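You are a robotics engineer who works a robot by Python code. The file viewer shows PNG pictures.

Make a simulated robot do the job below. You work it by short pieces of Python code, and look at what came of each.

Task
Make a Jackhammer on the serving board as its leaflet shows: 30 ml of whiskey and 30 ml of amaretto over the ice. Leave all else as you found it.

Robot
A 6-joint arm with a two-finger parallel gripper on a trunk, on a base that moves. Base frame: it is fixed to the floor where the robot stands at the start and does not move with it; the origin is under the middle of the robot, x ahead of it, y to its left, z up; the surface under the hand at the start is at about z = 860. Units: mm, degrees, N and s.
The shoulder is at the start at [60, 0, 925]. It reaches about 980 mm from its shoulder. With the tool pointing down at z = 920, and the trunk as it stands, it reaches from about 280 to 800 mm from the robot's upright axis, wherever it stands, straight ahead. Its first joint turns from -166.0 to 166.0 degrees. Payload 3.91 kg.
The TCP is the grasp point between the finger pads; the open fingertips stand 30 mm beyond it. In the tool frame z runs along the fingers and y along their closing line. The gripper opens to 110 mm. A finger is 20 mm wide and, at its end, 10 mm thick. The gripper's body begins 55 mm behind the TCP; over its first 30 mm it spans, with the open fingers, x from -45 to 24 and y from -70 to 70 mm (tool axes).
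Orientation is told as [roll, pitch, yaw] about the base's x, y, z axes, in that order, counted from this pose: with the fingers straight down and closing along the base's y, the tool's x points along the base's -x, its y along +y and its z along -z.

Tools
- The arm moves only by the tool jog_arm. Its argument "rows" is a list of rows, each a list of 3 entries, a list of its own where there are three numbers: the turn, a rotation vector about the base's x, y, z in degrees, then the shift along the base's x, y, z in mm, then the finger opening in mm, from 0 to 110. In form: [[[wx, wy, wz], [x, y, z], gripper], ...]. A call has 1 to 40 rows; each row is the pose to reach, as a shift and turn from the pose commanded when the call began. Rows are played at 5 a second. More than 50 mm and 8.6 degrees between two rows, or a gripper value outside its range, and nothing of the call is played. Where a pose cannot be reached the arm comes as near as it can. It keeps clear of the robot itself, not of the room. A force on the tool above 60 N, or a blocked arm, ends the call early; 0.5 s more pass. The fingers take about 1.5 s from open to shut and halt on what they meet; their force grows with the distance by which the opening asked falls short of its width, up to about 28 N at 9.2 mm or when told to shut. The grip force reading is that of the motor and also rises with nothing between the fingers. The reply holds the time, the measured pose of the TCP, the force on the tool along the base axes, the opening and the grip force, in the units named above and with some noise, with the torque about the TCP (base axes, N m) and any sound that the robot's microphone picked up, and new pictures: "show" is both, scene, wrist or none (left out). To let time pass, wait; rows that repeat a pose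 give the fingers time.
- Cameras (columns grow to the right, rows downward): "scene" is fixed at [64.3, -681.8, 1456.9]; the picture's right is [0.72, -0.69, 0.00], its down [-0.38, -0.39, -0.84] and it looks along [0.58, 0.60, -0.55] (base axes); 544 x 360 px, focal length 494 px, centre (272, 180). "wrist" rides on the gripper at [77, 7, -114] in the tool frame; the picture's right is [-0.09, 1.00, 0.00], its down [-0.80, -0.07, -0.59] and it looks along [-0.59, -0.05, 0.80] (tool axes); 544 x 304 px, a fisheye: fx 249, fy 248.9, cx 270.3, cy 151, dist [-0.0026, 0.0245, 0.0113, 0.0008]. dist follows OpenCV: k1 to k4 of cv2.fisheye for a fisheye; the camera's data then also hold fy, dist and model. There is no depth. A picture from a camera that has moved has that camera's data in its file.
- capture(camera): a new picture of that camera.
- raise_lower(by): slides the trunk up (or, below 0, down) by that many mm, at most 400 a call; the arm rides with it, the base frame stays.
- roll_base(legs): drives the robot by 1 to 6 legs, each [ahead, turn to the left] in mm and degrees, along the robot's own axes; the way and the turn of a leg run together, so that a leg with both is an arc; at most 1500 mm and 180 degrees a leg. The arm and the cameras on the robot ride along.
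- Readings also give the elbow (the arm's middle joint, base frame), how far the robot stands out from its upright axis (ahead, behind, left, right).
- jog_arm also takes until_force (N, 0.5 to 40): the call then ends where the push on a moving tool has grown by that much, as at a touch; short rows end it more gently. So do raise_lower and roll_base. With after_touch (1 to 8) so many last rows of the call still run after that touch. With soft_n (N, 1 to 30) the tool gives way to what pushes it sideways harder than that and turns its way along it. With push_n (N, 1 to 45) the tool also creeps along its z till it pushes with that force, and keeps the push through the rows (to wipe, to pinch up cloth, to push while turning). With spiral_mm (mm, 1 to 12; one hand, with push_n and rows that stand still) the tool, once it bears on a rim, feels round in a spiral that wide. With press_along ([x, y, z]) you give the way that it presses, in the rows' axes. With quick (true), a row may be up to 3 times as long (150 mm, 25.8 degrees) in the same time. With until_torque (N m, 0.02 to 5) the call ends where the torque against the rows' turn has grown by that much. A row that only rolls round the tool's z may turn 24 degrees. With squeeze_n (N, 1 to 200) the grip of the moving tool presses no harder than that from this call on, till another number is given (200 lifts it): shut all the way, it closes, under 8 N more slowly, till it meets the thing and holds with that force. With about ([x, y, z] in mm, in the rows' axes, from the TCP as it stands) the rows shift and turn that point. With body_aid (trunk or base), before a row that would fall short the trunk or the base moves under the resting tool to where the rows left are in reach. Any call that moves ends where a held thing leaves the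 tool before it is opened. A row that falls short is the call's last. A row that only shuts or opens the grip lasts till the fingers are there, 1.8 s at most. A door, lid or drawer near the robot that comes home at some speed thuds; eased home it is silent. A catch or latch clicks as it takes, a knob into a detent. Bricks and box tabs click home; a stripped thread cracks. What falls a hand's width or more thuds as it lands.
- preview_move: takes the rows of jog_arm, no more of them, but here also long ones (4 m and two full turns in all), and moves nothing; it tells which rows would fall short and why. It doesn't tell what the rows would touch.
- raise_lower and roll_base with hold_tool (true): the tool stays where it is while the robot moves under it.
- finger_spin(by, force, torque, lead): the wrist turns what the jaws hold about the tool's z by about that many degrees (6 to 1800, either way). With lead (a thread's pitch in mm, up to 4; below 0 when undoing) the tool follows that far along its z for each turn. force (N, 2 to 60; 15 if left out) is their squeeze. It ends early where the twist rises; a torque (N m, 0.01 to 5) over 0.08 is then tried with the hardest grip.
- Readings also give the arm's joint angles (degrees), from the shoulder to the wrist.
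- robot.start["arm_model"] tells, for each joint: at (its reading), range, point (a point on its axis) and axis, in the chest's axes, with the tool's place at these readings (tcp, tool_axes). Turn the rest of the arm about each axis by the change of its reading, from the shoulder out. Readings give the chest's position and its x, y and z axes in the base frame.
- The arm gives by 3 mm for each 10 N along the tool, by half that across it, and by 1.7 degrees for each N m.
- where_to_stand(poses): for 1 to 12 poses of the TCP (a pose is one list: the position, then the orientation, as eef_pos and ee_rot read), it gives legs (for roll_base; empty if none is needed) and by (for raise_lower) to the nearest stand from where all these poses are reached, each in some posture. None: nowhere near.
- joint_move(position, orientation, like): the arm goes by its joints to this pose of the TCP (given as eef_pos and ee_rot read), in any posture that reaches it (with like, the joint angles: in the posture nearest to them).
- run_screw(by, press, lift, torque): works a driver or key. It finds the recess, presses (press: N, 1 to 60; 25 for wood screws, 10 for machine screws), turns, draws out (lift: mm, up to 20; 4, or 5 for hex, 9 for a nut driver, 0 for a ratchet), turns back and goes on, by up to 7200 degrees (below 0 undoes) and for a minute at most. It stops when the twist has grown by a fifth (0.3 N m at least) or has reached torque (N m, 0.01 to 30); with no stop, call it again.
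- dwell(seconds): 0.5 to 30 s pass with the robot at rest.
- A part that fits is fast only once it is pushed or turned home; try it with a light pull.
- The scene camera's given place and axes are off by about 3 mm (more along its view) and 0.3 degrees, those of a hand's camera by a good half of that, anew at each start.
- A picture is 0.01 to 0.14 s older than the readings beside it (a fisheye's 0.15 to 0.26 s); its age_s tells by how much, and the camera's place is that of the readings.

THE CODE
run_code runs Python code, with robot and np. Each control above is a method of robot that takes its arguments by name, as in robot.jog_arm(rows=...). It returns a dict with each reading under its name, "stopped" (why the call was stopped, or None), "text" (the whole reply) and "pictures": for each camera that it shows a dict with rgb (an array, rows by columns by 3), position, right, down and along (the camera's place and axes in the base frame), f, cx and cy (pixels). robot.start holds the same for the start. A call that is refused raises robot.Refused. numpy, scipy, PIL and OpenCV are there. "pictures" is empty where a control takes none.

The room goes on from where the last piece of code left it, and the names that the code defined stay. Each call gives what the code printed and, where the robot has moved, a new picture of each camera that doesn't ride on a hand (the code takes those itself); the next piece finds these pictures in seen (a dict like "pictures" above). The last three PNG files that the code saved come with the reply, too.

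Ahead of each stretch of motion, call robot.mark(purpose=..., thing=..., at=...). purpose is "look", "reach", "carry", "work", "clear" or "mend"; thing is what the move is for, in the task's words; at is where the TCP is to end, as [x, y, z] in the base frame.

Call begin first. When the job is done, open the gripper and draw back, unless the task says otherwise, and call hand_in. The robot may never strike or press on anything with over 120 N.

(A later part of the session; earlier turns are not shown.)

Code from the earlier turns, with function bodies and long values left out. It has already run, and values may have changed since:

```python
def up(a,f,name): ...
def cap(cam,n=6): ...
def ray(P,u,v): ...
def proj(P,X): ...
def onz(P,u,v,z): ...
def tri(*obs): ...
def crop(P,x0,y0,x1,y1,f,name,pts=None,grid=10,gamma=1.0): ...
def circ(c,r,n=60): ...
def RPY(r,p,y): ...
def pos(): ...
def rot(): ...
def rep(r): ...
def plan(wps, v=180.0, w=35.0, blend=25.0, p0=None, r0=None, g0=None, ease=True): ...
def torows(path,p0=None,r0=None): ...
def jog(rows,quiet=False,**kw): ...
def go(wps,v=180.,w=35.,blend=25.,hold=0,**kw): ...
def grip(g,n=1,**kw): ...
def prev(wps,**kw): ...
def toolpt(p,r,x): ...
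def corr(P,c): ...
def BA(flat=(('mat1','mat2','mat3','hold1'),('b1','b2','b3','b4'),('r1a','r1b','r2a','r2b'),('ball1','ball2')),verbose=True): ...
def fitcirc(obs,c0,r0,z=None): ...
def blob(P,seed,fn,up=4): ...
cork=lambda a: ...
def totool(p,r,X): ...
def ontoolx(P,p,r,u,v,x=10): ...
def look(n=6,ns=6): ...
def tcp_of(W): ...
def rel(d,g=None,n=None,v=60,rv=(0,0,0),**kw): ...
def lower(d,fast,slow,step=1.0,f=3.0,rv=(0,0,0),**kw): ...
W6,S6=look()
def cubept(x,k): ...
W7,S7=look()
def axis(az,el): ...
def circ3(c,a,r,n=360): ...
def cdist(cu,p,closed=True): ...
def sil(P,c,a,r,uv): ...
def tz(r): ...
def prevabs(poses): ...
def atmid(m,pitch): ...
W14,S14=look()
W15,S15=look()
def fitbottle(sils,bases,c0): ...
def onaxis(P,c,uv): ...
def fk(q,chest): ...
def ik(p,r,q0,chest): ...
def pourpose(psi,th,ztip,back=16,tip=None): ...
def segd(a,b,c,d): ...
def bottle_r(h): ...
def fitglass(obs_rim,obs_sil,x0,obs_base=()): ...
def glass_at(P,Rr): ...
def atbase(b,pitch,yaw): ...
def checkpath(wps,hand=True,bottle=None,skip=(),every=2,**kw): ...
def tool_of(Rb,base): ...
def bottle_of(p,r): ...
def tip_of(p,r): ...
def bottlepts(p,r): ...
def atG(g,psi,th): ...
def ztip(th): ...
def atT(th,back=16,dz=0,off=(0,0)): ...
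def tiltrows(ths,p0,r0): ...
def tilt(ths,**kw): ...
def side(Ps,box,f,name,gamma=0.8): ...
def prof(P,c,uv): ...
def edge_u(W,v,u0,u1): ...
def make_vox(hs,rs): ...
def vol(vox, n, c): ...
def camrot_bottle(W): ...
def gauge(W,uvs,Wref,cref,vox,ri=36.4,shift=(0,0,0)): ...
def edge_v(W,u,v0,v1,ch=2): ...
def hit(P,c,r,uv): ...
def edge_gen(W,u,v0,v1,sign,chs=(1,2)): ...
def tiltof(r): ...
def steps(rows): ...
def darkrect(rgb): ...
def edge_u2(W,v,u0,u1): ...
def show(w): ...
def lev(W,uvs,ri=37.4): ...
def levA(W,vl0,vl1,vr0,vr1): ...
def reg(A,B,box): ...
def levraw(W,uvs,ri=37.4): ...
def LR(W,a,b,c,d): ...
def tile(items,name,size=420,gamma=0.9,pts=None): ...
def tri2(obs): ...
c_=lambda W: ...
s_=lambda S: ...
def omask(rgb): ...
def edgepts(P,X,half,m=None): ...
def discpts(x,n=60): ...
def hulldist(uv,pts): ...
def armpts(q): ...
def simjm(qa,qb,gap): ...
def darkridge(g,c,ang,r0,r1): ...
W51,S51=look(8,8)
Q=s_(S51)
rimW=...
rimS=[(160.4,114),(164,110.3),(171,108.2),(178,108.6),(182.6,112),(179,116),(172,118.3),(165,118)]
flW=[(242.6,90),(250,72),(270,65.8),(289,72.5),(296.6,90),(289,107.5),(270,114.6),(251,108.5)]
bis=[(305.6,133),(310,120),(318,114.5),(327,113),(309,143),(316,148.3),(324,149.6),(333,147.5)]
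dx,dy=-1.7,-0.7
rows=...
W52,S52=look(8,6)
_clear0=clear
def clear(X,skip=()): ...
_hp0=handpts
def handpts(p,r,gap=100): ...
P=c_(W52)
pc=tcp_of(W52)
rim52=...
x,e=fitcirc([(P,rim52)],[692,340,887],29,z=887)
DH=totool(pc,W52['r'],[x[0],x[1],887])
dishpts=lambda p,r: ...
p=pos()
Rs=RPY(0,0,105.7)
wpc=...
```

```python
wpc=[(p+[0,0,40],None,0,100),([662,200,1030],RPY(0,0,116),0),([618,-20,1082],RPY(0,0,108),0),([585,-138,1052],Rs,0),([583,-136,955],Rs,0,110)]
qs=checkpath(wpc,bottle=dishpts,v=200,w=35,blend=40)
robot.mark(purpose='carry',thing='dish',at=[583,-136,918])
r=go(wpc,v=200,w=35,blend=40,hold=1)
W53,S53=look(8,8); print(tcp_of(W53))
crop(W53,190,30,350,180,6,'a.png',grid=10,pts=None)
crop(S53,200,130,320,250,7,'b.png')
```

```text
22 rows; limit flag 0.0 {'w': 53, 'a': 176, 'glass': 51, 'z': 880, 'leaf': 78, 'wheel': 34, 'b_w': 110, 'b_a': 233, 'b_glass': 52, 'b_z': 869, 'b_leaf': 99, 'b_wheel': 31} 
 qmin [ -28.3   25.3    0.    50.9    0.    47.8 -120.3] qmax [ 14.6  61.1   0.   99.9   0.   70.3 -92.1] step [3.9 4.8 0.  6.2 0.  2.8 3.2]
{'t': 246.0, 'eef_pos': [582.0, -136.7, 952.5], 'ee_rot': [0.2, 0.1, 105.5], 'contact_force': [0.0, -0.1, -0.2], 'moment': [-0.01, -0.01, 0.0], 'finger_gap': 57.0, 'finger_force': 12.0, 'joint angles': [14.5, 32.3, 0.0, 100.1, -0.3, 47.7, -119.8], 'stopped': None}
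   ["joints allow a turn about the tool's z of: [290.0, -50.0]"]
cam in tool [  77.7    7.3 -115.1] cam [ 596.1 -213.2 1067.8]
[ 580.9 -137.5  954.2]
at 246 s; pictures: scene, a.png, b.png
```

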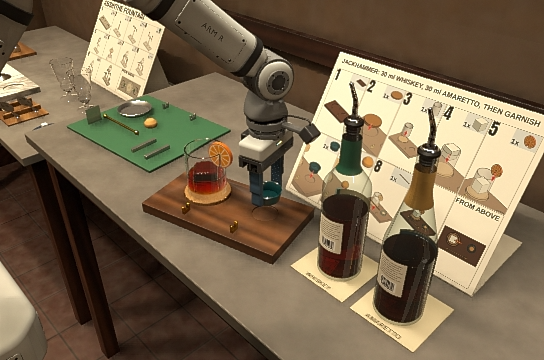

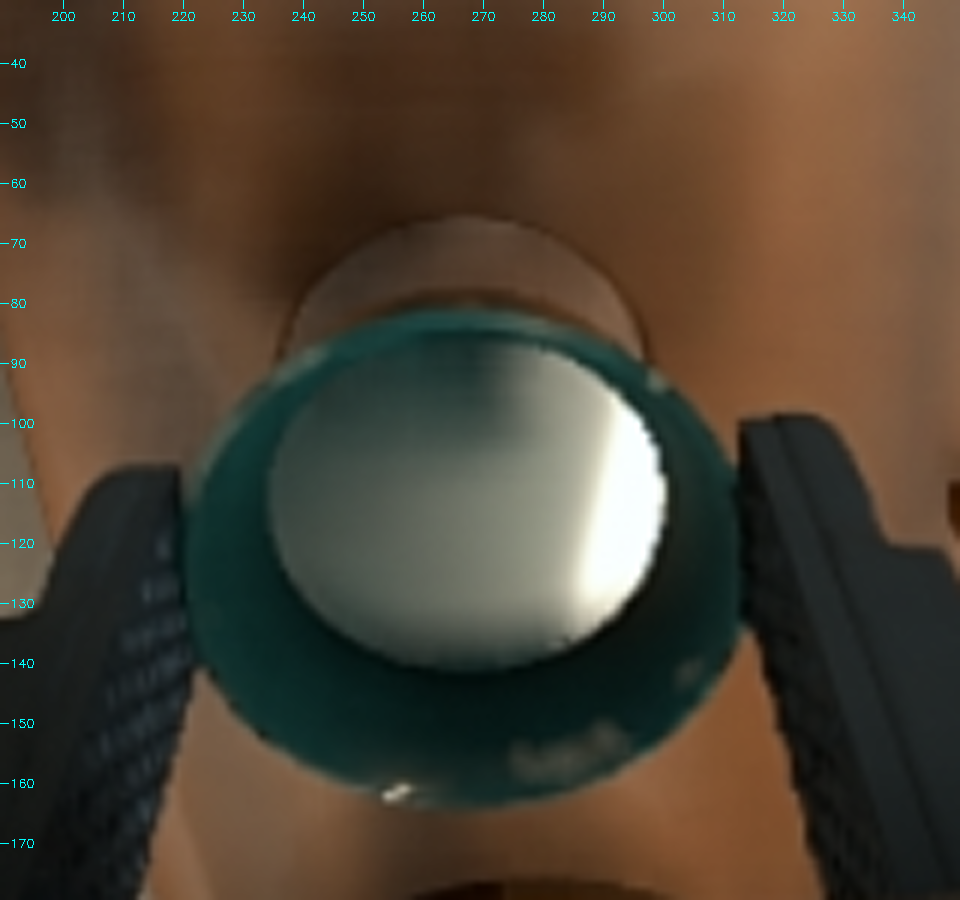

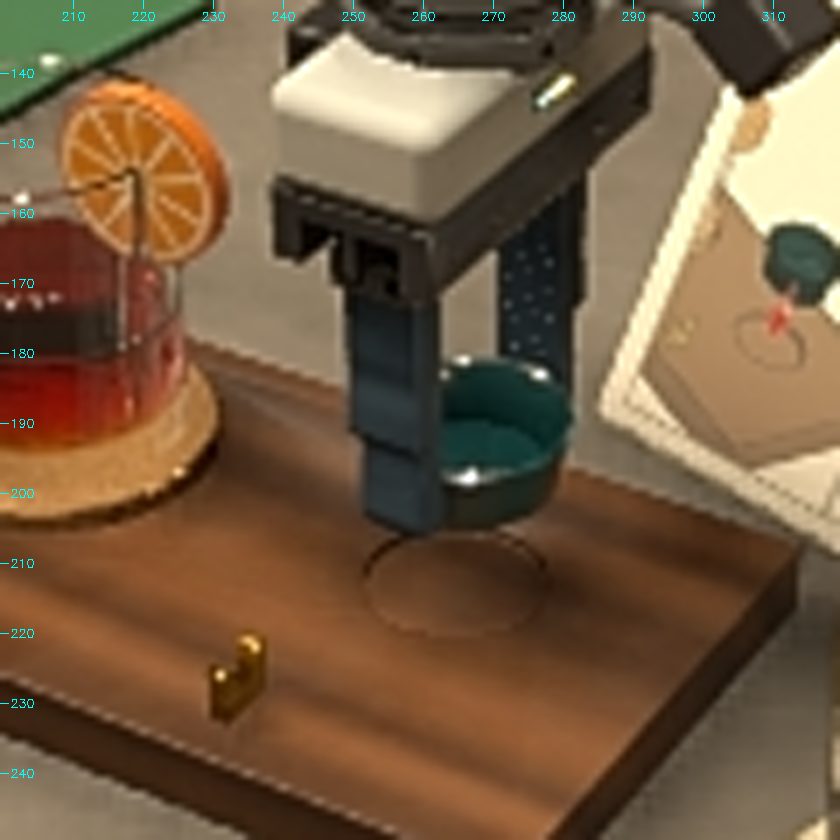

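```python
P=c_(W53); pc=tcp_of(W53); Q=s_(S53)
g=W53['rgb'].astype(np.float32).mean(2)
cc=np.array([267,94.]); pr=[]
for p_ in [(236.2,88),(239,80),(244,74),(251,69),(259,66),(267,65.3),(275,66.2),(283,69.5),(290,75),(295,82),(297.3,88)]:
    d=np.array(p_)-cc; rr=np.linalg.norm(d); pr.append(darkridge(g,cc,np.arctan2(d[1],d[0]),rr-1.5,rr+1.5))
print(np.round(pr,1).tolist())
rs=[(251.3,213),(252.5,209.5),(256,206.5),(272,206.3),(276,208.5),(277.7,212),(275.5,217),(270,219.8),(263,220.6),(256,218.6),(252.5,216)]
print('both',fitcirc([(P,pr),(Q,rs)],[583,-136,880],25))
for z in (878,880,882):
    x,e=fitcirc([(P,pr)],[583,-136,880],25,z=z); print(z,x,e,totool(pc,W53['r'],[x[0],x[1],z]),np.array([x[0],x[1],z])-toolpt(pc,W53['r'],[-0.2,-0.1,41]))
x,e=fitcirc([(Q,rs)],[583,-136,880],25,z=880); print('scene recess',x,e)
ds=[(262,182.5),(268,180.8),(275,182),(280,186),(281.2,190),(277,195.5),(270,198.3),(264,198)]
x,e=fitcirc([(Q,ds)],[583,-136,936],29,z=pc[2]-18.4); print('scene dish',x,e)
```

```text
[[236.4, 88.0], [238.8, 79.9], [243.7, 73.7], [250.8, 68.7], [258.9, 65.7], [267.0, 63.9], [275.2, 65.3], [283.4, 68.9], [290.8, 74.4], [296.0, 81.6], [297.5, 88.0]]
both (array([ 580.9, -135.4,   25. ,  880.9]), 0.27679413613095305)
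878 [ 580.6 -133.9   25.5] 0.26187178873842576 [-3.7 -1.  76.2] [ -0.2   3.5 -35.2]
880 [ 580.8 -134.7   25.2] 0.2618717984571249 [-2.9 -0.9 74.2] [ -0.1   2.7 -33.2]
882 [ 580.9 -135.6   25. ] 0.26187180829189904 [-2.  -0.7 72.2] [  0.1   1.8 -31.2]
scene recess [ 582.  -135.1   25.3] 0.10880835954529064
scene dish [ 583.1 -140.5   27.5] 0.43553961811508624
at 246 s; pictures: none, as the robot has not moved
```

```python
robot.mark(purpose='carry',thing='dish',at=[582,-134,918])
r=lower([-0.2,2.7],29,12,step=1.2,f=3.5)
W54,S54=look(8,8); print(tcp_of(W54))
crop(W54,190,30,350,180,6,'a.png',grid=10,pts=None)
crop(S54,230,170,310,240,11,'b.png',pts=[circ([582,-135.1,880],25.3,40)])
```

```text
{'t': 249.5, 'eef_pos': [582.1, -135.1, 917.2], 'ee_rot': [0.1, 0.2, 105.5], 'contact_force': [1.2, -0.6, 0.8], 'moment': [-0.01, 0.03, 0.03], 'finger_gap': 57.0, 'finger_force': 11.9, 'joint angles': [14.3, 35.2, 0.0, 101.5, -0.3, 43.3, -119.5], 'stopped': "stopped in row 15: the force on the tool changed by as much as was asked; the commanded pose now lies on the row's line, as far along as the tool got"}
   ["joints allow a turn about the tool's z of: [290.0, -50.0]", "stopped in row 15: the force on the tool changed by as much as was asked; the commanded pose now lies on the row's line, as far along as the tool got"]
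cam in tool [  76.5    7.3 -116. ] cam [ 595.6 -210.3 1033.5]
[ 580.7 -134.7  919.8]
at 249 s; pictures: scene, a.png, b.png
```

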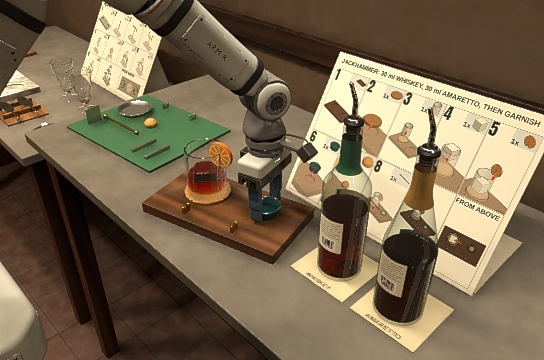

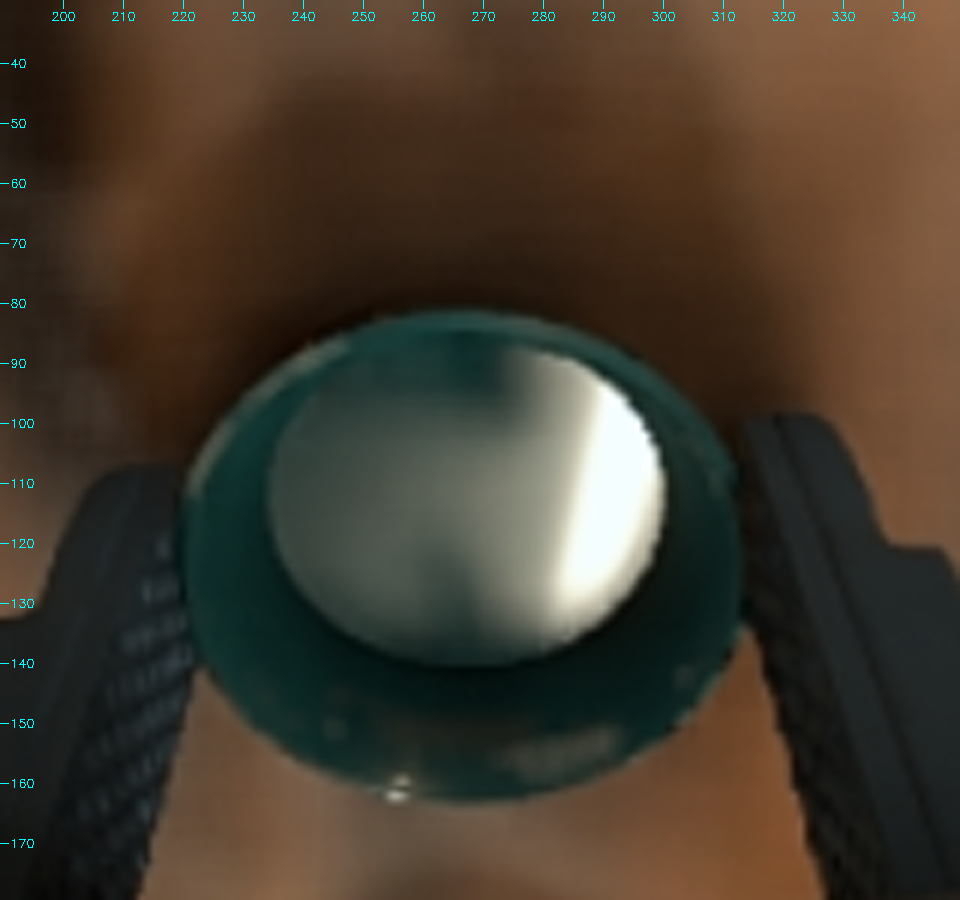

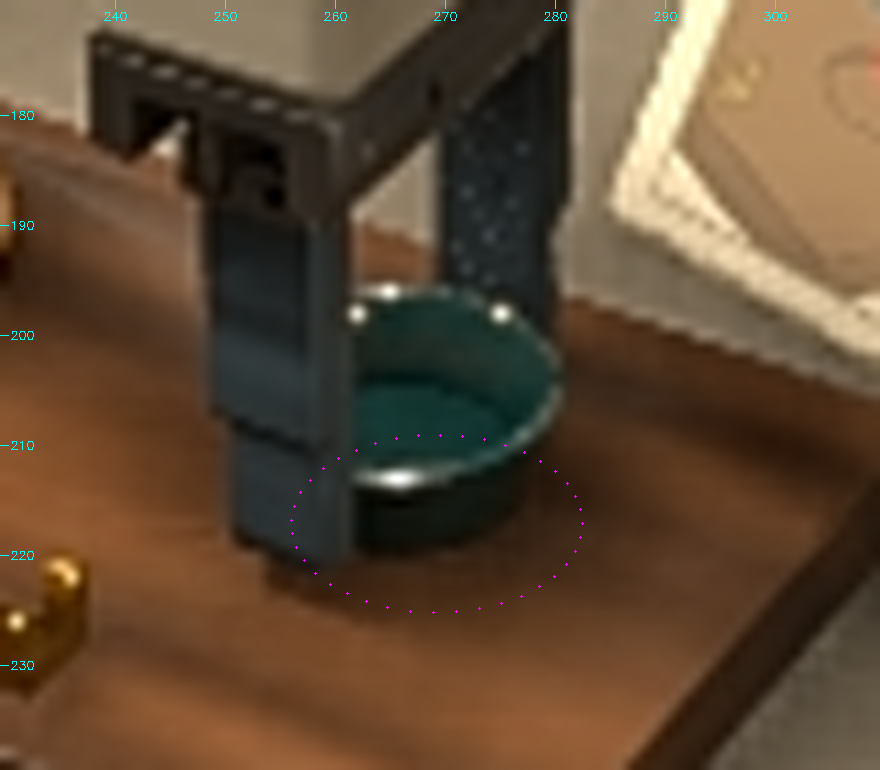

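```python
robot.mark(purpose='clear',thing='dish',at=[585,-138,1050])
r=jog([[[0,0,0],[0,0,0],72]])
assert r['finger_gap']>68 and np.linalg.norm(r['contact_force'])<2.5
p=pos()
wpb=[(p+[0,0,40],None,72,100),([585,-138,1040],Rs,60),([610,-20,1075],Rs,52),([630,250,1010],Rs,52),([631.5,352.5,965],Rs,52),([631.5,352.5,935],Rs,52,90)]
checkpath(wpb,v=200,w=35,blend=40)
robot.mark(purpose='reach',thing='biscuit',at=[631,352,901])
r=go(wpb,v=200,w=35,blend=40,hold=1)
W55,S55=look(8,8); print(tcp_of(W55))
crop(W55,190,30,350,180,6,'a.png',grid=10,pts=None)
crop(s_(S55),230,170,310,240,11,'b.png',pts=[circ([582,-135.1,880],25.3,40),circ([582,-135.1,900.3],29.3,40)])
crop(S55,125,90,175,140,16,'c.png')
```

```text
{'t': 250.0, 'eef_pos': [582.7, -135.9, 918.3], 'ee_rot': [0.2, 0.2, 105.4], 'contact_force': [-0.4, 0.8, -0.9], 'moment': [0.0, -0.01, 0.02], 'finger_gap': 71.7, 'finger_force': 0.1, 'joint angles': [14.4, 35.3, 0.0, 101.4, -0.3, 43.3, -119.6], 'stopped': None}
   ['mean force: [-0.13, -0.19, -0.05]', "joints allow a turn about the tool's z of: [290.0, -50.0]"]
21 rows; limit flag 0.0 {'w': 48, 'a': 171, 'glass': 45, 'z': 893, 'leaf': 64, 'wheel': 29} 
 qmin [ -31.4   25.3    0.    67.7   -0.4   44.1 -119.9] qmax [ 14.5  50.6   0.  101.    0.   63.6 -74.3] step [3.9 3.6 0.  4.2 0.2 4.8 3.9]
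{'t': 254.7, 'eef_pos': [630.0, 353.8, 934.0], 'ee_rot': [-0.2, -0.3, 105.7], 'contact_force': [-0.2, -0.3, -0.5], 'moment': [0.01, -0.02, 0.01], 'finger_gap': 52.6, 'finger_force': 0.1, 'joint angles': [-31.5, 50.3, 0.0, 69.1, 0.3, 60.3, -74.3], 'stopped': None}
   ["joints allow a turn about the tool's z of: [240.0, -90.0]"]
cam in tool [  77.5    7.  -115.4] cam [ 644.   276.6 1049. ]
[629.1 353.2 936. ]
at 255 s; pictures: scene, a.png, b.png, c.png
```

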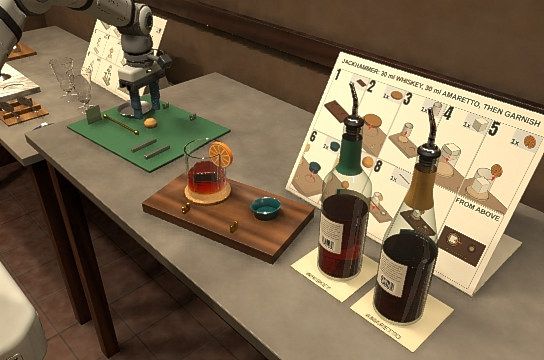

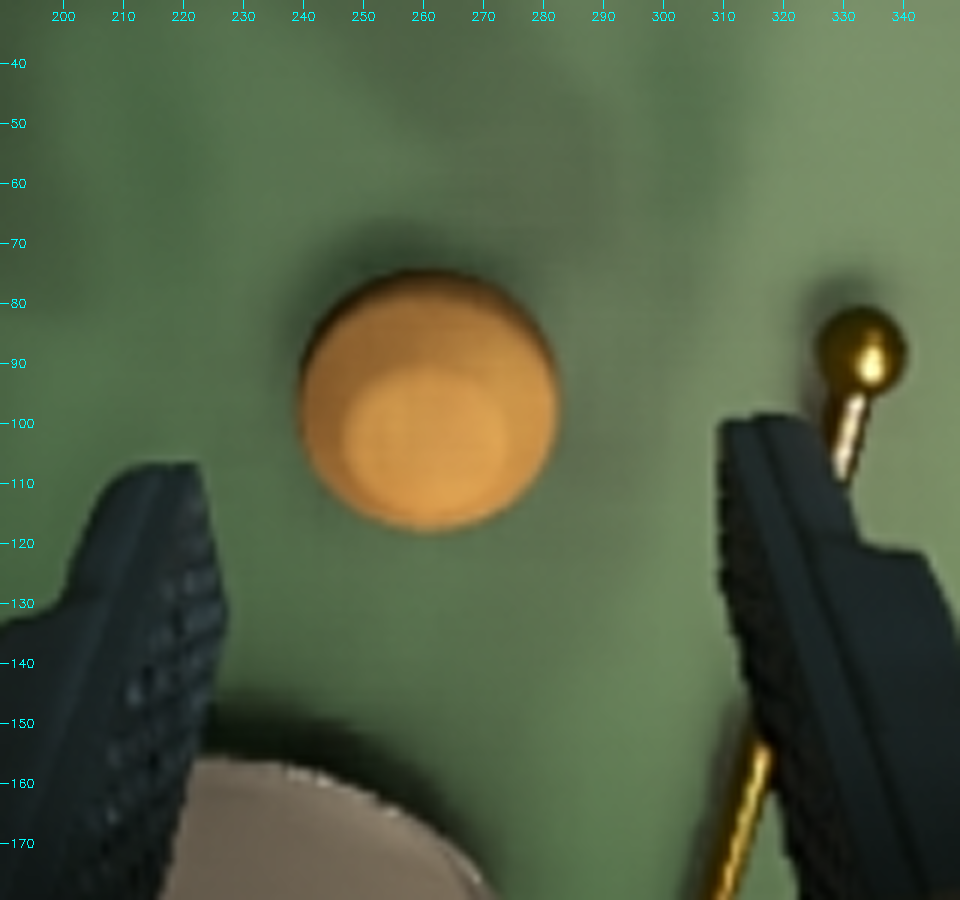

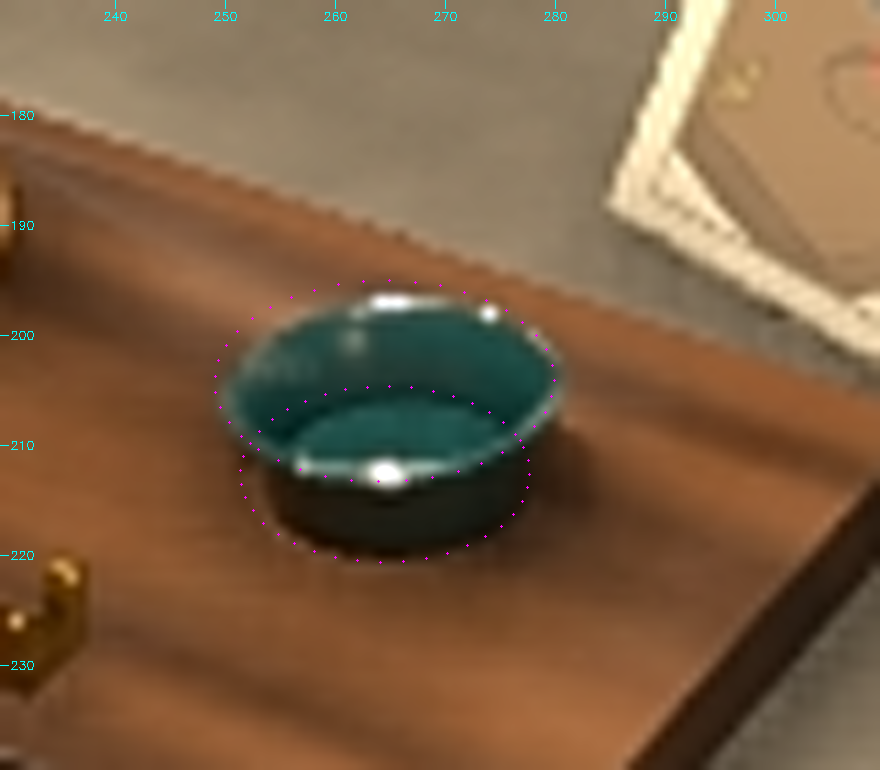

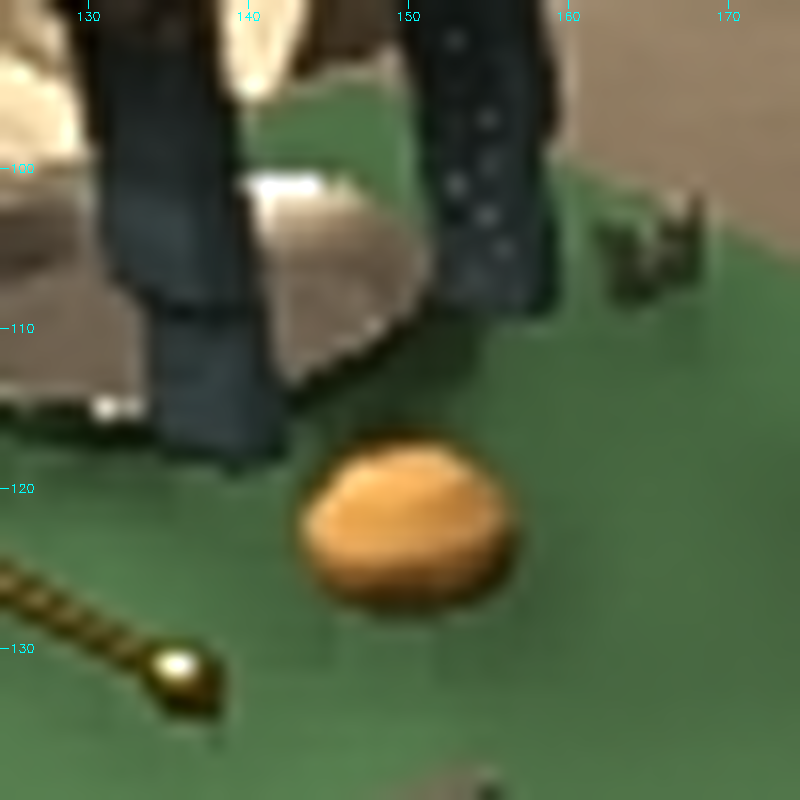

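```python
P=c_(W55); pc=tcp_of(W55); Q=s_(S55)
wide=[(239.2,98),(243,87),(251,80),(261,77.8),(271,80),(279,87),(282.5,97),(279,109),(271,116),(261,118.5),(251,116),(243,109.5)]
wideS=[(143.1,122.3),(156.7,122),(150,125),(146,124.3),(154,124)]
print('wide',fitcirc([(P,wide),(Q,wideS)],[631,352,872],17))
top=[(246.6,103),(250,95),(260,91),(270,94.5),(274,103),(270,112),(260,115.3),(250.5,112)]
print('top',fitcirc([(P,top),(Q,[(150,117),(146.2,118.8),(153.6,118.6),(150,121)])],[631,352,882],10))
base=[(261,74.3),(252,76.3),(270,76.5)]
print('base',fitcirc([(P,base),(Q,[(150,127.6),(145,126.3),(155,126)])],[631,352,865],15,z=864.5))
for z in (871,873,875):
    x,e=fitcirc([(P,wide)],[631,352,872],17,z=z); print(z,x,e,totool(pc,W55['r'],[x[0],x[1],z]),np.array([x[0],x[1],z])-pc)
for z in (880,883,886):
    x,e=fitcirc([(P,top)],[631,352,872],10,z=z); print('top',z,x,e)
print('ball',tri2([(P,(333,88)),(Q,(135.9,131.9))]))
Q=s_(S55); ds=[(249.7,205.5),(252,201),(258,197.6),(265,196.4),(273,197.4),(278.5,200.5),(280.6,204.5),(278,209),(272,212.3),(264.5,213.3),(256,212),(251.5,209.3)]
print('dish in scene',fitcirc([(Q,ds)],[582,-135,900],29,z=900.3),fitcirc([(Q,ds)],[582,-135,900],29,z=899))
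```

```text
wide (array([633.9, 355. ,  16.6, 875.9]), 0.3634699737978782)
top (array([634. , 355.1,  10. , 884.1]), 0.27926685892348185)
base (array([634.4, 353.6,  14.1]), 0.5515933682040752)
871 [633.6 357.3  17.1] 0.33562576481699746 [-2.4 -5.2 65.1] [  4.5   4.1 -65. ]
873 [633.7 356.4  16.9] 0.33562588403617744 [-1.5 -5.1 63.1] [  4.6   3.2 -63. ]
875 [633.8 355.5  16.7] 0.3356258885401995 [-0.6 -4.9 61. ] [  4.7   2.2 -61. ]
top 880 [633.8 357.1  10.2] 0.11848896309028771
top 883 [633.9 355.6  10. ] 0.11848896259694296
top 886 [634.  354.1   9.8] 0.11848896212274648
ball (array([581.9, 336. , 873.6]), [[-0.2, -0.2], [-0.1, -0.0]])
dish in scene (array([ 581.2, -137.7,   28.4]), 0.3683351789749049) (array([ 582.4, -136.4,   28.4]), 0.36833512898402254)
at 255 s; pictures: none, as the robot has not moved
```

```python
robot.mark(purpose='reach',thing='biscuit',at=[635,355,902])
dx,dy=4.8,2.0; dz=-33
rows=[[[0,0,0],[dx*.6,dy*.6,-5],50],[[0,0,0],[dx,dy,-15],48],[[0,0,0],[dx,dy,-25],46],[[0,0,0],[dx,dy,-31],44],[[0,0,0],[dx,dy,dz],42],[[0,0,0],[dx,dy,dz],0]]
r=jog(rows,squeeze_n=6)
W56,S56=look(8,8); print(tcp_of(W56))
crop(W56,190,60,350,180,6,'a.png',grid=10,pts=None)
crop(S56,125,90,175,140,16,'c.png')
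```

```text
{'t': 257.0, 'eef_pos': [636.4, 355.6, 903.7], 'ee_rot': [-0.1, -0.3, 105.7], 'contact_force': [-0.2, 0.2, -0.6], 'moment': [-0.01, -0.01, -0.03], 'finger_gap': 31.4, 'finger_force': 7.6, 'joint angles': [-31.4, 53.5, 0.0, 68.1, 0.3, 58.2, -74.5], 'stopped': None}
   ["joints allow a turn about the tool's z of: [240.0, -90.0]"]
cam in tool [  77.9    8.1 -113.8] cam [ 649.7  277.8 1017.1]
[634.6 354.4 904.1]
at 257 s; pictures: scene, a.png, c.png
```

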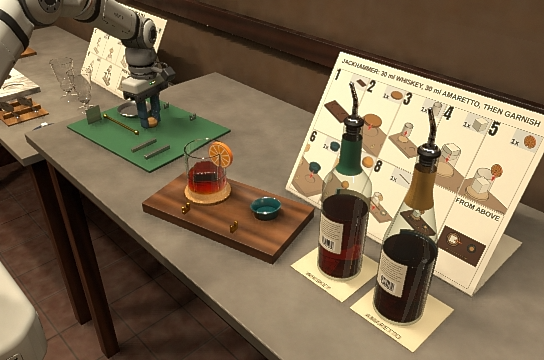

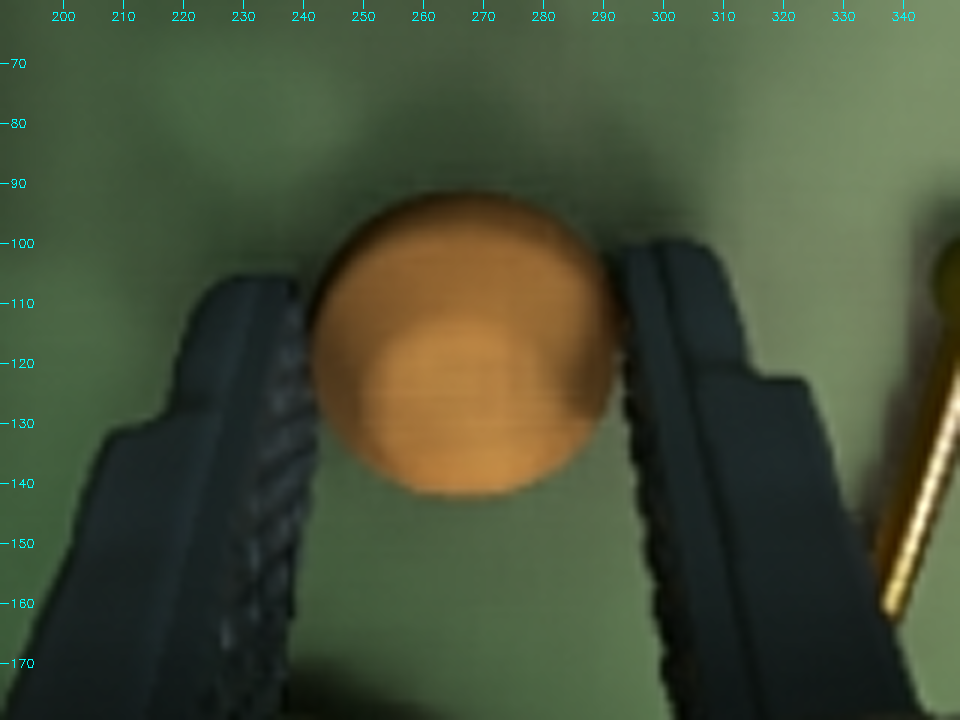

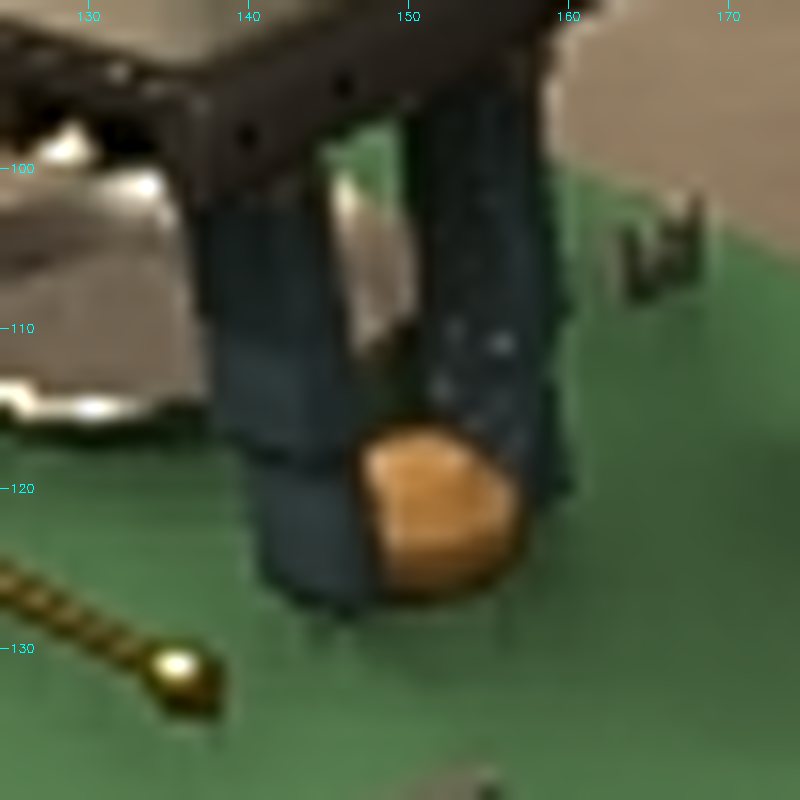

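```python
p=pos()
bispts=lambda p,r: np.vstack([circ(toolpt(p,r,[0,0,29]),17,12),circ(toolpt(p,r,[0,0,40]),14,12)])
robot.mark(purpose='carry',thing='biscuit',at=[582,-135,934])
r=jog([[[0,0,0],[0,0,4],0],[[0,0,0],[0,0,12],0],[[0,0,0],[0,-1,22],0]])
assert abs(r['finger_gap']-31.4)<1.0
wpc=[([642,300,965],Rs,0),([650,40,975],Rs,0),([640,-80,972],Rs,0),([596,-132,968],Rs,0,120),([582.5,-135,956],Rs,0,70)]
_g=handpts
qs=checkpath([(w[0],w[1],32)+tuple(w[3:]) for w in wpc],bottle=bispts,v=170,w=35,blend=40,g0=32)
r=go(wpc,v=170,w=35,blend=40,hold=1)
W57,S57=look(8,8); print(tcp_of(W57))
crop(W57,190,40,350,180,6,'a.png',grid=10,pts=None)
crop(S57,225,150,315,240,10,'b.png')
```

```text
{'t': 258.0, 'eef_pos': [635.2, 353.9, 924.0], 'ee_rot': [-0.1, -0.3, 105.7], 'contact_force': [-0.1, -0.3, -0.5], 'moment': [0.0, -0.02, 0.04], 'finger_gap': 31.3, 'finger_force': 7.4, 'joint angles': [-31.3, 51.9, 0.0, 67.8, 0.3, 60.2, -74.6], 'stopped': None}
   ["joints allow a turn about the tool's z of: [240.0, -90.0]"]
20 rows; limit flag 0.0 {'w': 54, 'a': 177, 'glass': 31, 'z': 899, 'leaf': 60, 'wheel': 20, 'b_w': 125, 'b_a': 249, 'b_glass': 47, 'b_z': 889, 'b_leaf': 72, 'b_wheel': 61} 
 qmin [ -30.8   32.1    0.    68.4    0.    47.9 -120.1] qmax [ 14.4  51.2   0.  100.1   0.3  61.2 -75. ] step [3.2 2.6 0.  3.2 0.1 1.5 3.2]
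{'t': 262.3, 'eef_pos': [582.2, -134.4, 956.2], 'ee_rot': [-0.4, 0.1, 105.7], 'contact_force': [0.0, 0.1, 0.3], 'moment': [-0.02, -0.02, 0.01], 'finger_gap': 31.3, 'finger_force': 7.6, 'joint angles': [14.5, 31.8, 0.0, 100.5, 0.2, 47.4, -120.3], 'stopped': None}
   ["joints allow a turn about the tool's z of: [290.0, -50.0]"]
cam in tool [  79.     8.9 -113.6] cam [ 594.2 -212.9 1069.9]
[ 579.9 -136.9  956.4]
at 262 s; pictures: scene, a.png, b.png
```

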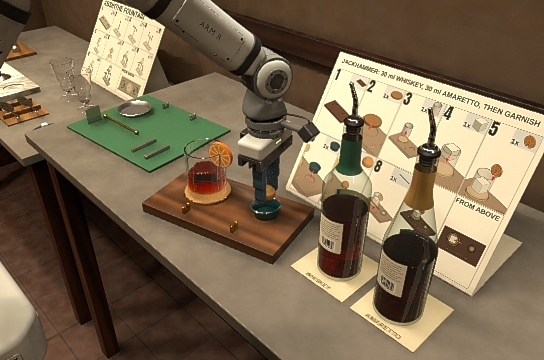

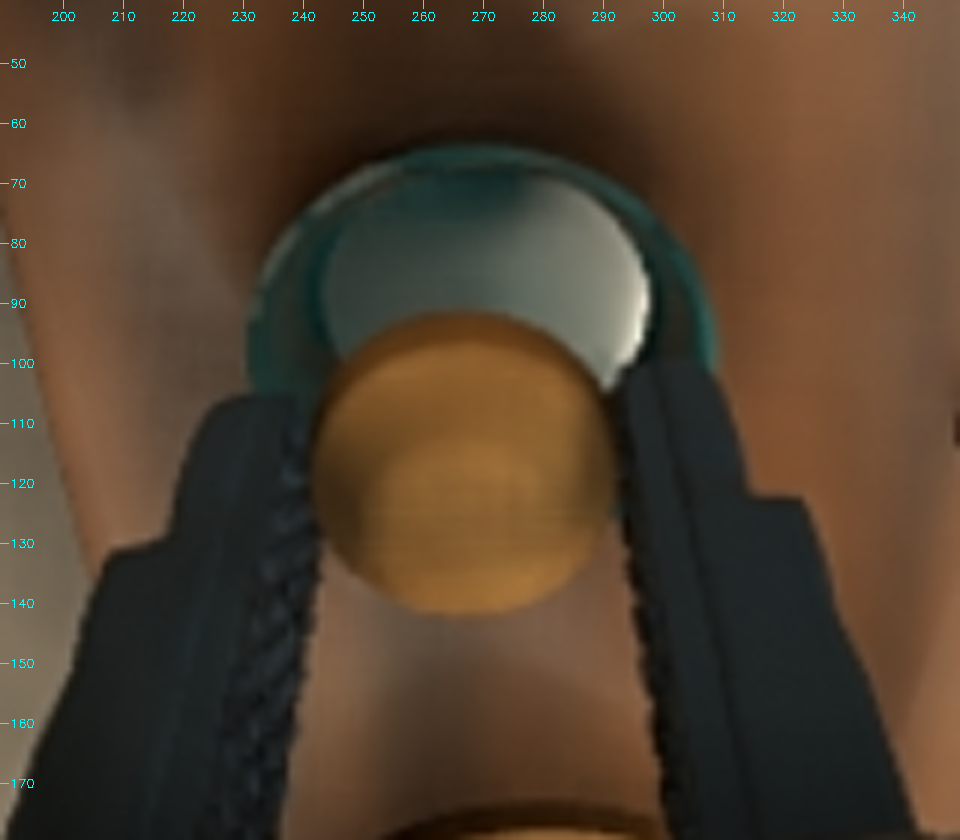

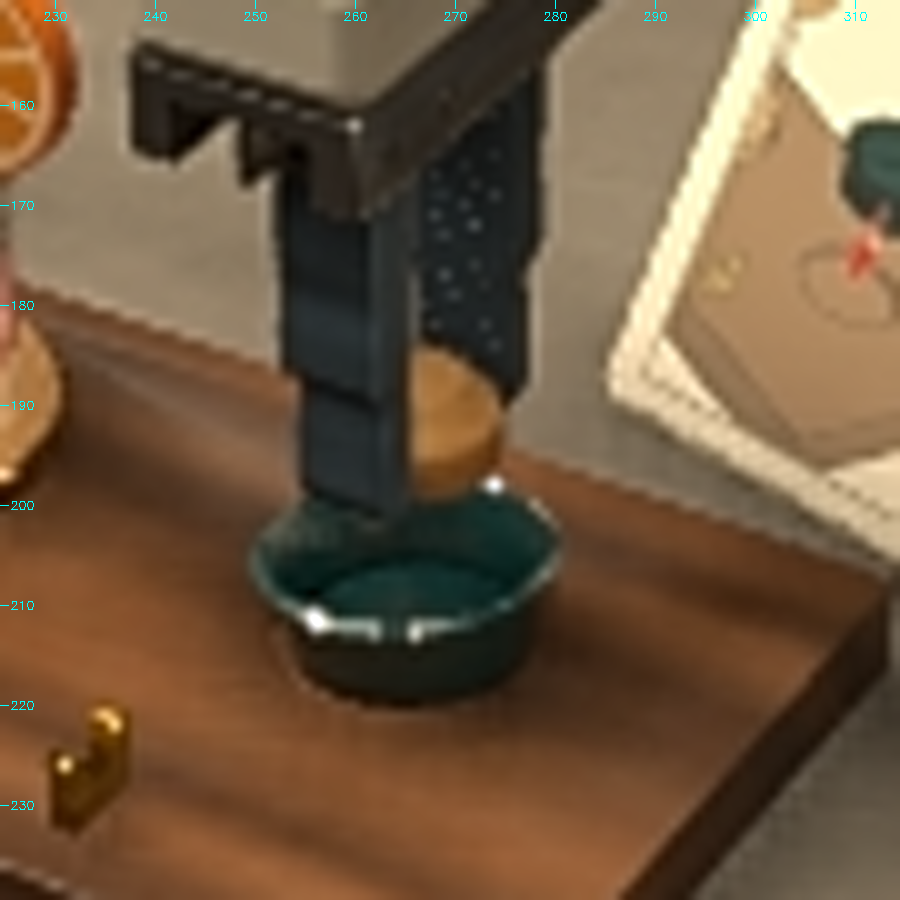

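```python
P=c_(W57); pc=tcp_of(W57); Q=s_(S57)
rim=[(230.6,98),(232.5,86),(240,74.5),(252,66),(268,63.2),(285,66),(298,74),(306,85),(309,97)]
for z in (898,900,902):
    x,e=fitcirc([(P,rim)],[581,-135,900],29,z=z); print(z,x,e,totool(pc,W57['r'],[x[0],x[1],z]),np.array([x[0],x[1],z])-pc)
b=[(241.3,118),(245,104),(254,96.5),(267,94.5),(280,97),(289,106),(292.3,118),(288,131),(278,140),(266,142.3),(254,139.5),(245,131)]
for zt in (27,29,31):
    x,e=fitcirc([(P,b)],[581,-135,925],16.6,z=pc[2]-zt); print('bis',zt,x,e,np.array([x[0],x[1]])-pc[:2])
print('brass rest in view',proj(P,np.array([503,-135,897.])))
```

```text
898 [ 578.2 -135.6   29.6] 0.2702791529029826 [-1.8  1.7 58.4] [ -1.7   1.3 -58.4]
900 [ 578.4 -136.6   29.2] 0.2702791533953608 [-0.9  1.8 56.4] [ -1.5   0.4 -56.4]
902 [ 578.5 -137.5   28.9] 0.2702791541020208 [ 0.   1.9 54.4] [ -1.4  -0.5 -54.4]
bis 27 [ 580.1 -136.8   17. ] 0.7919188876608436 [0.2 0.1]
bis 29 [ 579.9 -135.7   17.3] 0.7919188873337635 [0.  1.2]
bis 31 [ 579.8 -134.6   17.5] 0.7919189067362882 [-0.1  2.3]
brass rest in view [360.3 118.7]
at 262 s; pictures: none, as the robot has not moved
```

```python
robot.mark(purpose='carry',thing='biscuit',at=[581,-135,933])
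dx,dy=-1.5,0.4
rows=[[[0,0,0],[dx*s,dy*s,-z],0] for s,z in ((.6,4),(1,9),(1,14),(1,18.5),(1,21.5),(1,23.5),(1,23.5))]
r=jog(rows,until_force=2.5)
Wt=cap('wrist',4); St=cap('scene',6); crop(St,225,150,315,240,10,'c.png')
robot.mark(purpose='clear',thing='biscuit',at=[582,-135,975])
r=jog([[[0,0,0],[0,0,0],44]])
W58,S58=look(8,8); print(tcp_of(W58))
crop(W58,190,60,350,180,6,'a.png',grid=10,pts=None)
crop(S58,225,150,315,240,10,'b.png')
```

```text
{'t': 263.8, 'eef_pos': [581.3, -134.8, 932.1], 'ee_rot': [-0.4, 0.1, 105.8], 'contact_force': [0.6, -0.4, 1.2], 'moment': [-0.04, 0.01, 0.01], 'finger_gap': 31.3, 'finger_force': 7.1, 'joint angles': [14.5, 33.7, 0.0, 101.5, 0.1, 44.5, -120.4], 'stopped': None}
   ["joints allow a turn about the tool's z of: [290.0, -50.0]"]
{'t': 264.6, 'eef_pos': [581.5, -134.7, 932.2], 'ee_rot': [-0.3, 0.1, 105.9], 'contact_force': [0.7, -0.6, 1.0], 'moment': [-0.02, 0.03, -0.01], 'finger_gap': 43.7, 'finger_force': 0.1, 'joint angles': [14.5, 33.7, 0.0, 101.4, 0.1, 44.5, -120.3], 'stopped': None}
   ['mean force: [0.06, -0.1, 0.53]', "joints allow a turn about the tool's z of: [290.0, -50.0]"]
cam in tool [  78.7    7.3 -115. ] cam [ 595.4 -212.4 1047.3]
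[ 580.6 -136.5  933.8]
at 265 s; pictures: scene, c.png, a.png, b.png
```

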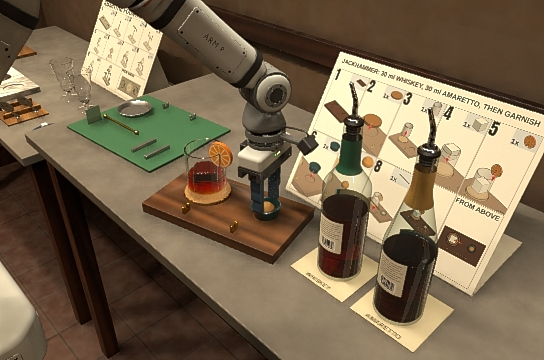

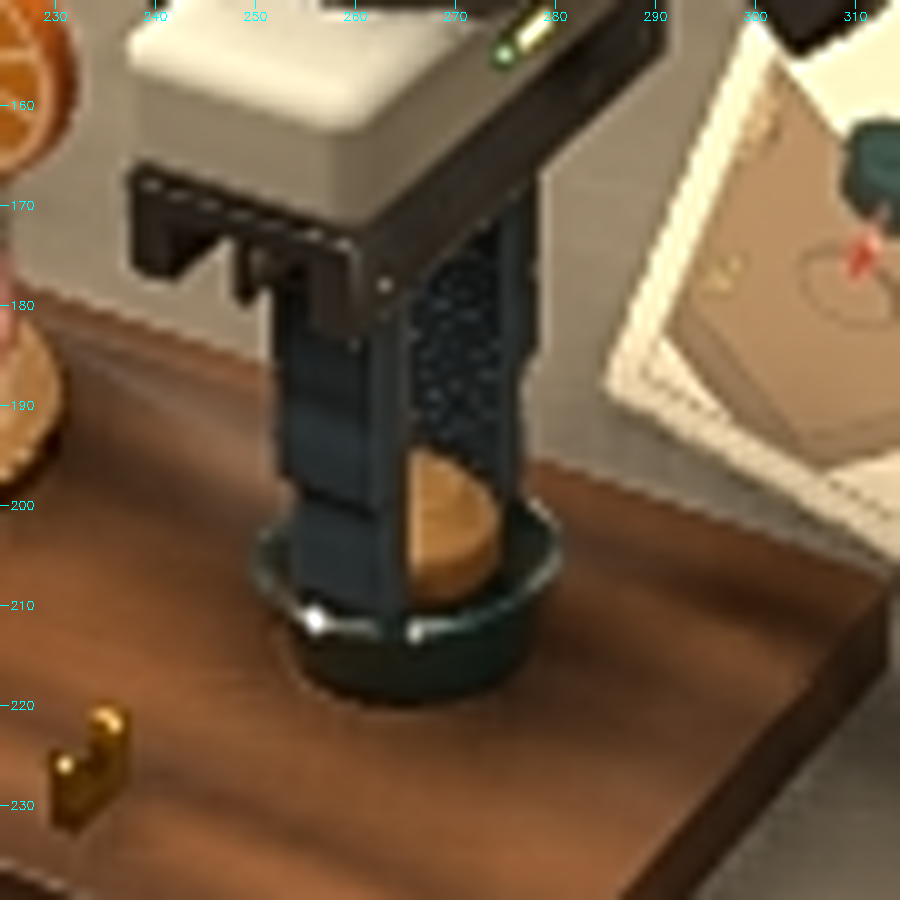

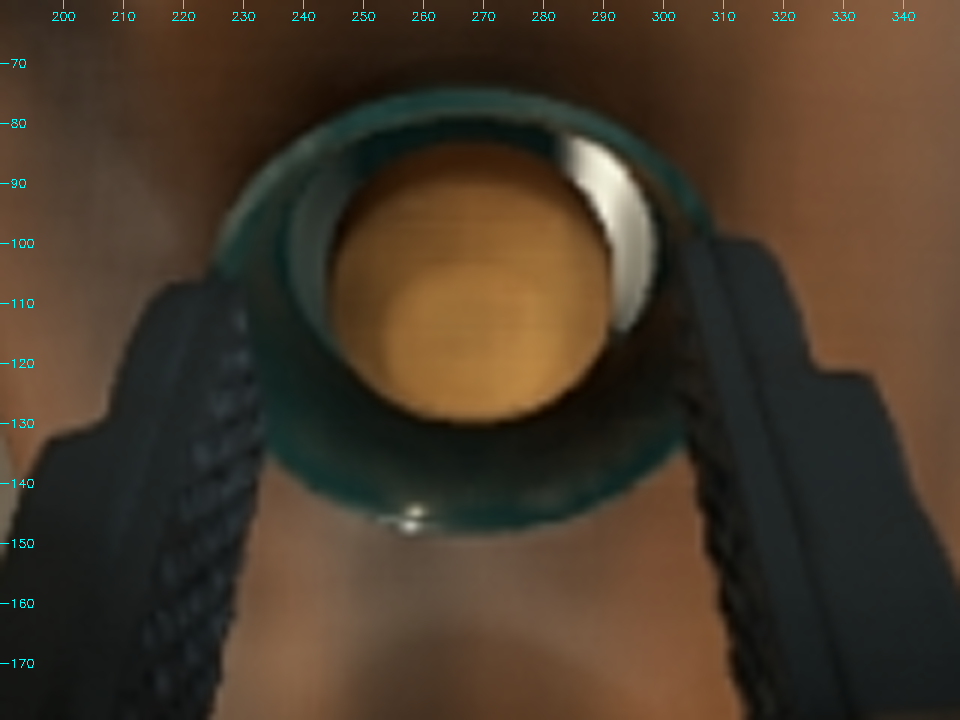

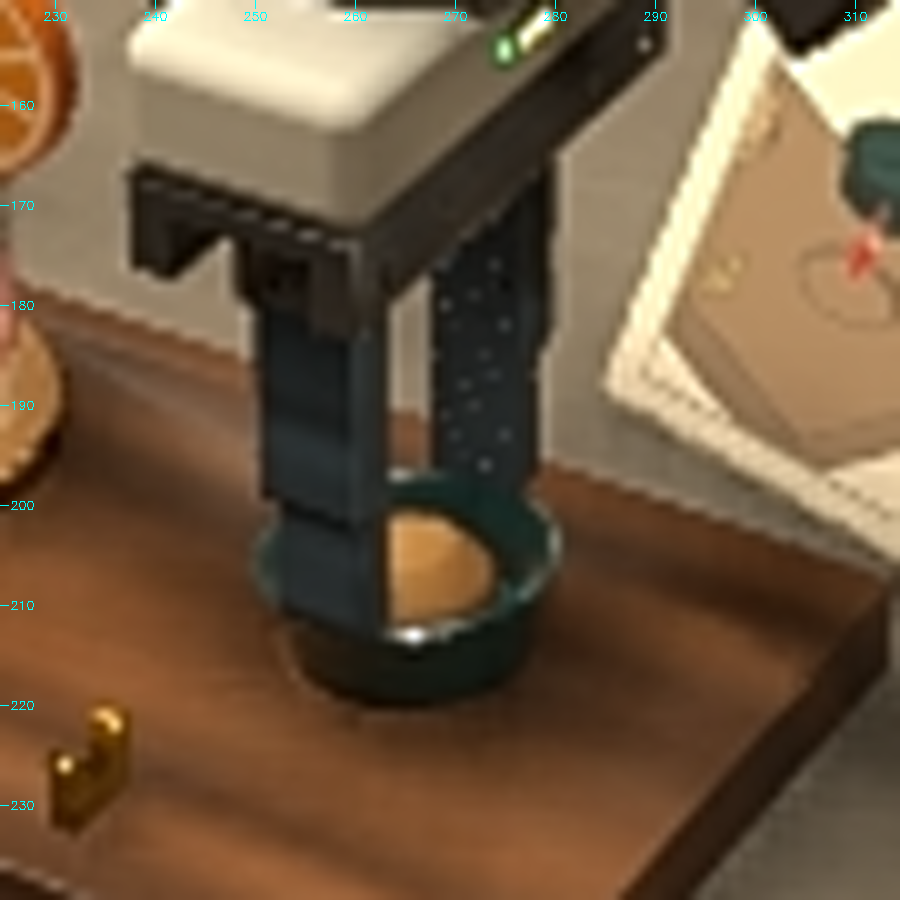

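```python
p=pos(); Rt=RPY(0,0,94.5)
wps=[(p+[1,0,28],None,44,90),([642,-90,978],Rs,34),([648,40,985],RPY(0,0,103),28),([590,330,970],Rt,24),([577.7,382.6,952],Rt,24,120),([577.7,382.6,928],Rt,24,80)]
checkpath(wps,v=190,w=35,blend=35)
robot.mark(purpose='reach',thing='stirrer',at=[578,383,899])
r=go(wps,v=190,w=35,blend=35,hold=1)
W59,S59=look(8,8); print(tcp_of(W59))
crop(W59,150,0,390,200,4,'a.png',grid=20,pts=None)
crop(S59,90,80,170,150,11,'b.png')
crop(S59,130,130,320,270,6,'c.png')
```

```text
21 rows; limit flag 0.0 {'w': 54, 'a': 177, 'glass': 31, 'z': 898, 'leaf': 56, 'wheel': 27} 
 qmin [ -36.2   32.4    0.    76.2    0.    45.  -120.4] qmax [ 14.4  47.    0.  101.1   0.1  58.6 -58.3] step [3.6 2.2 0.  5.6 0.  3.6 4.7]
{'t': 269.3, 'eef_pos': [577.7, 381.5, 927.8], 'ee_rot': [0.2, -0.2, 94.4], 'contact_force': [0.2, -0.1, 0.0], 'moment': [0.0, 0.02, -0.04], 'finger_gap': 24.5, 'finger_force': 0.0, 'joint angles': [-36.2, 46.8, 0.0, 77.0, 0.3, 56.2, -58.4], 'stopped': None}
   ["joints allow a turn about the tool's z of: [230.0, -110.0]"]
cam in tool [  77.5    8.3 -114.6] cam [ 575.8  303.2 1042.2]
[575.4 381.  929. ]
at 269 s; pictures: scene, a.png, b.png, c.png
```

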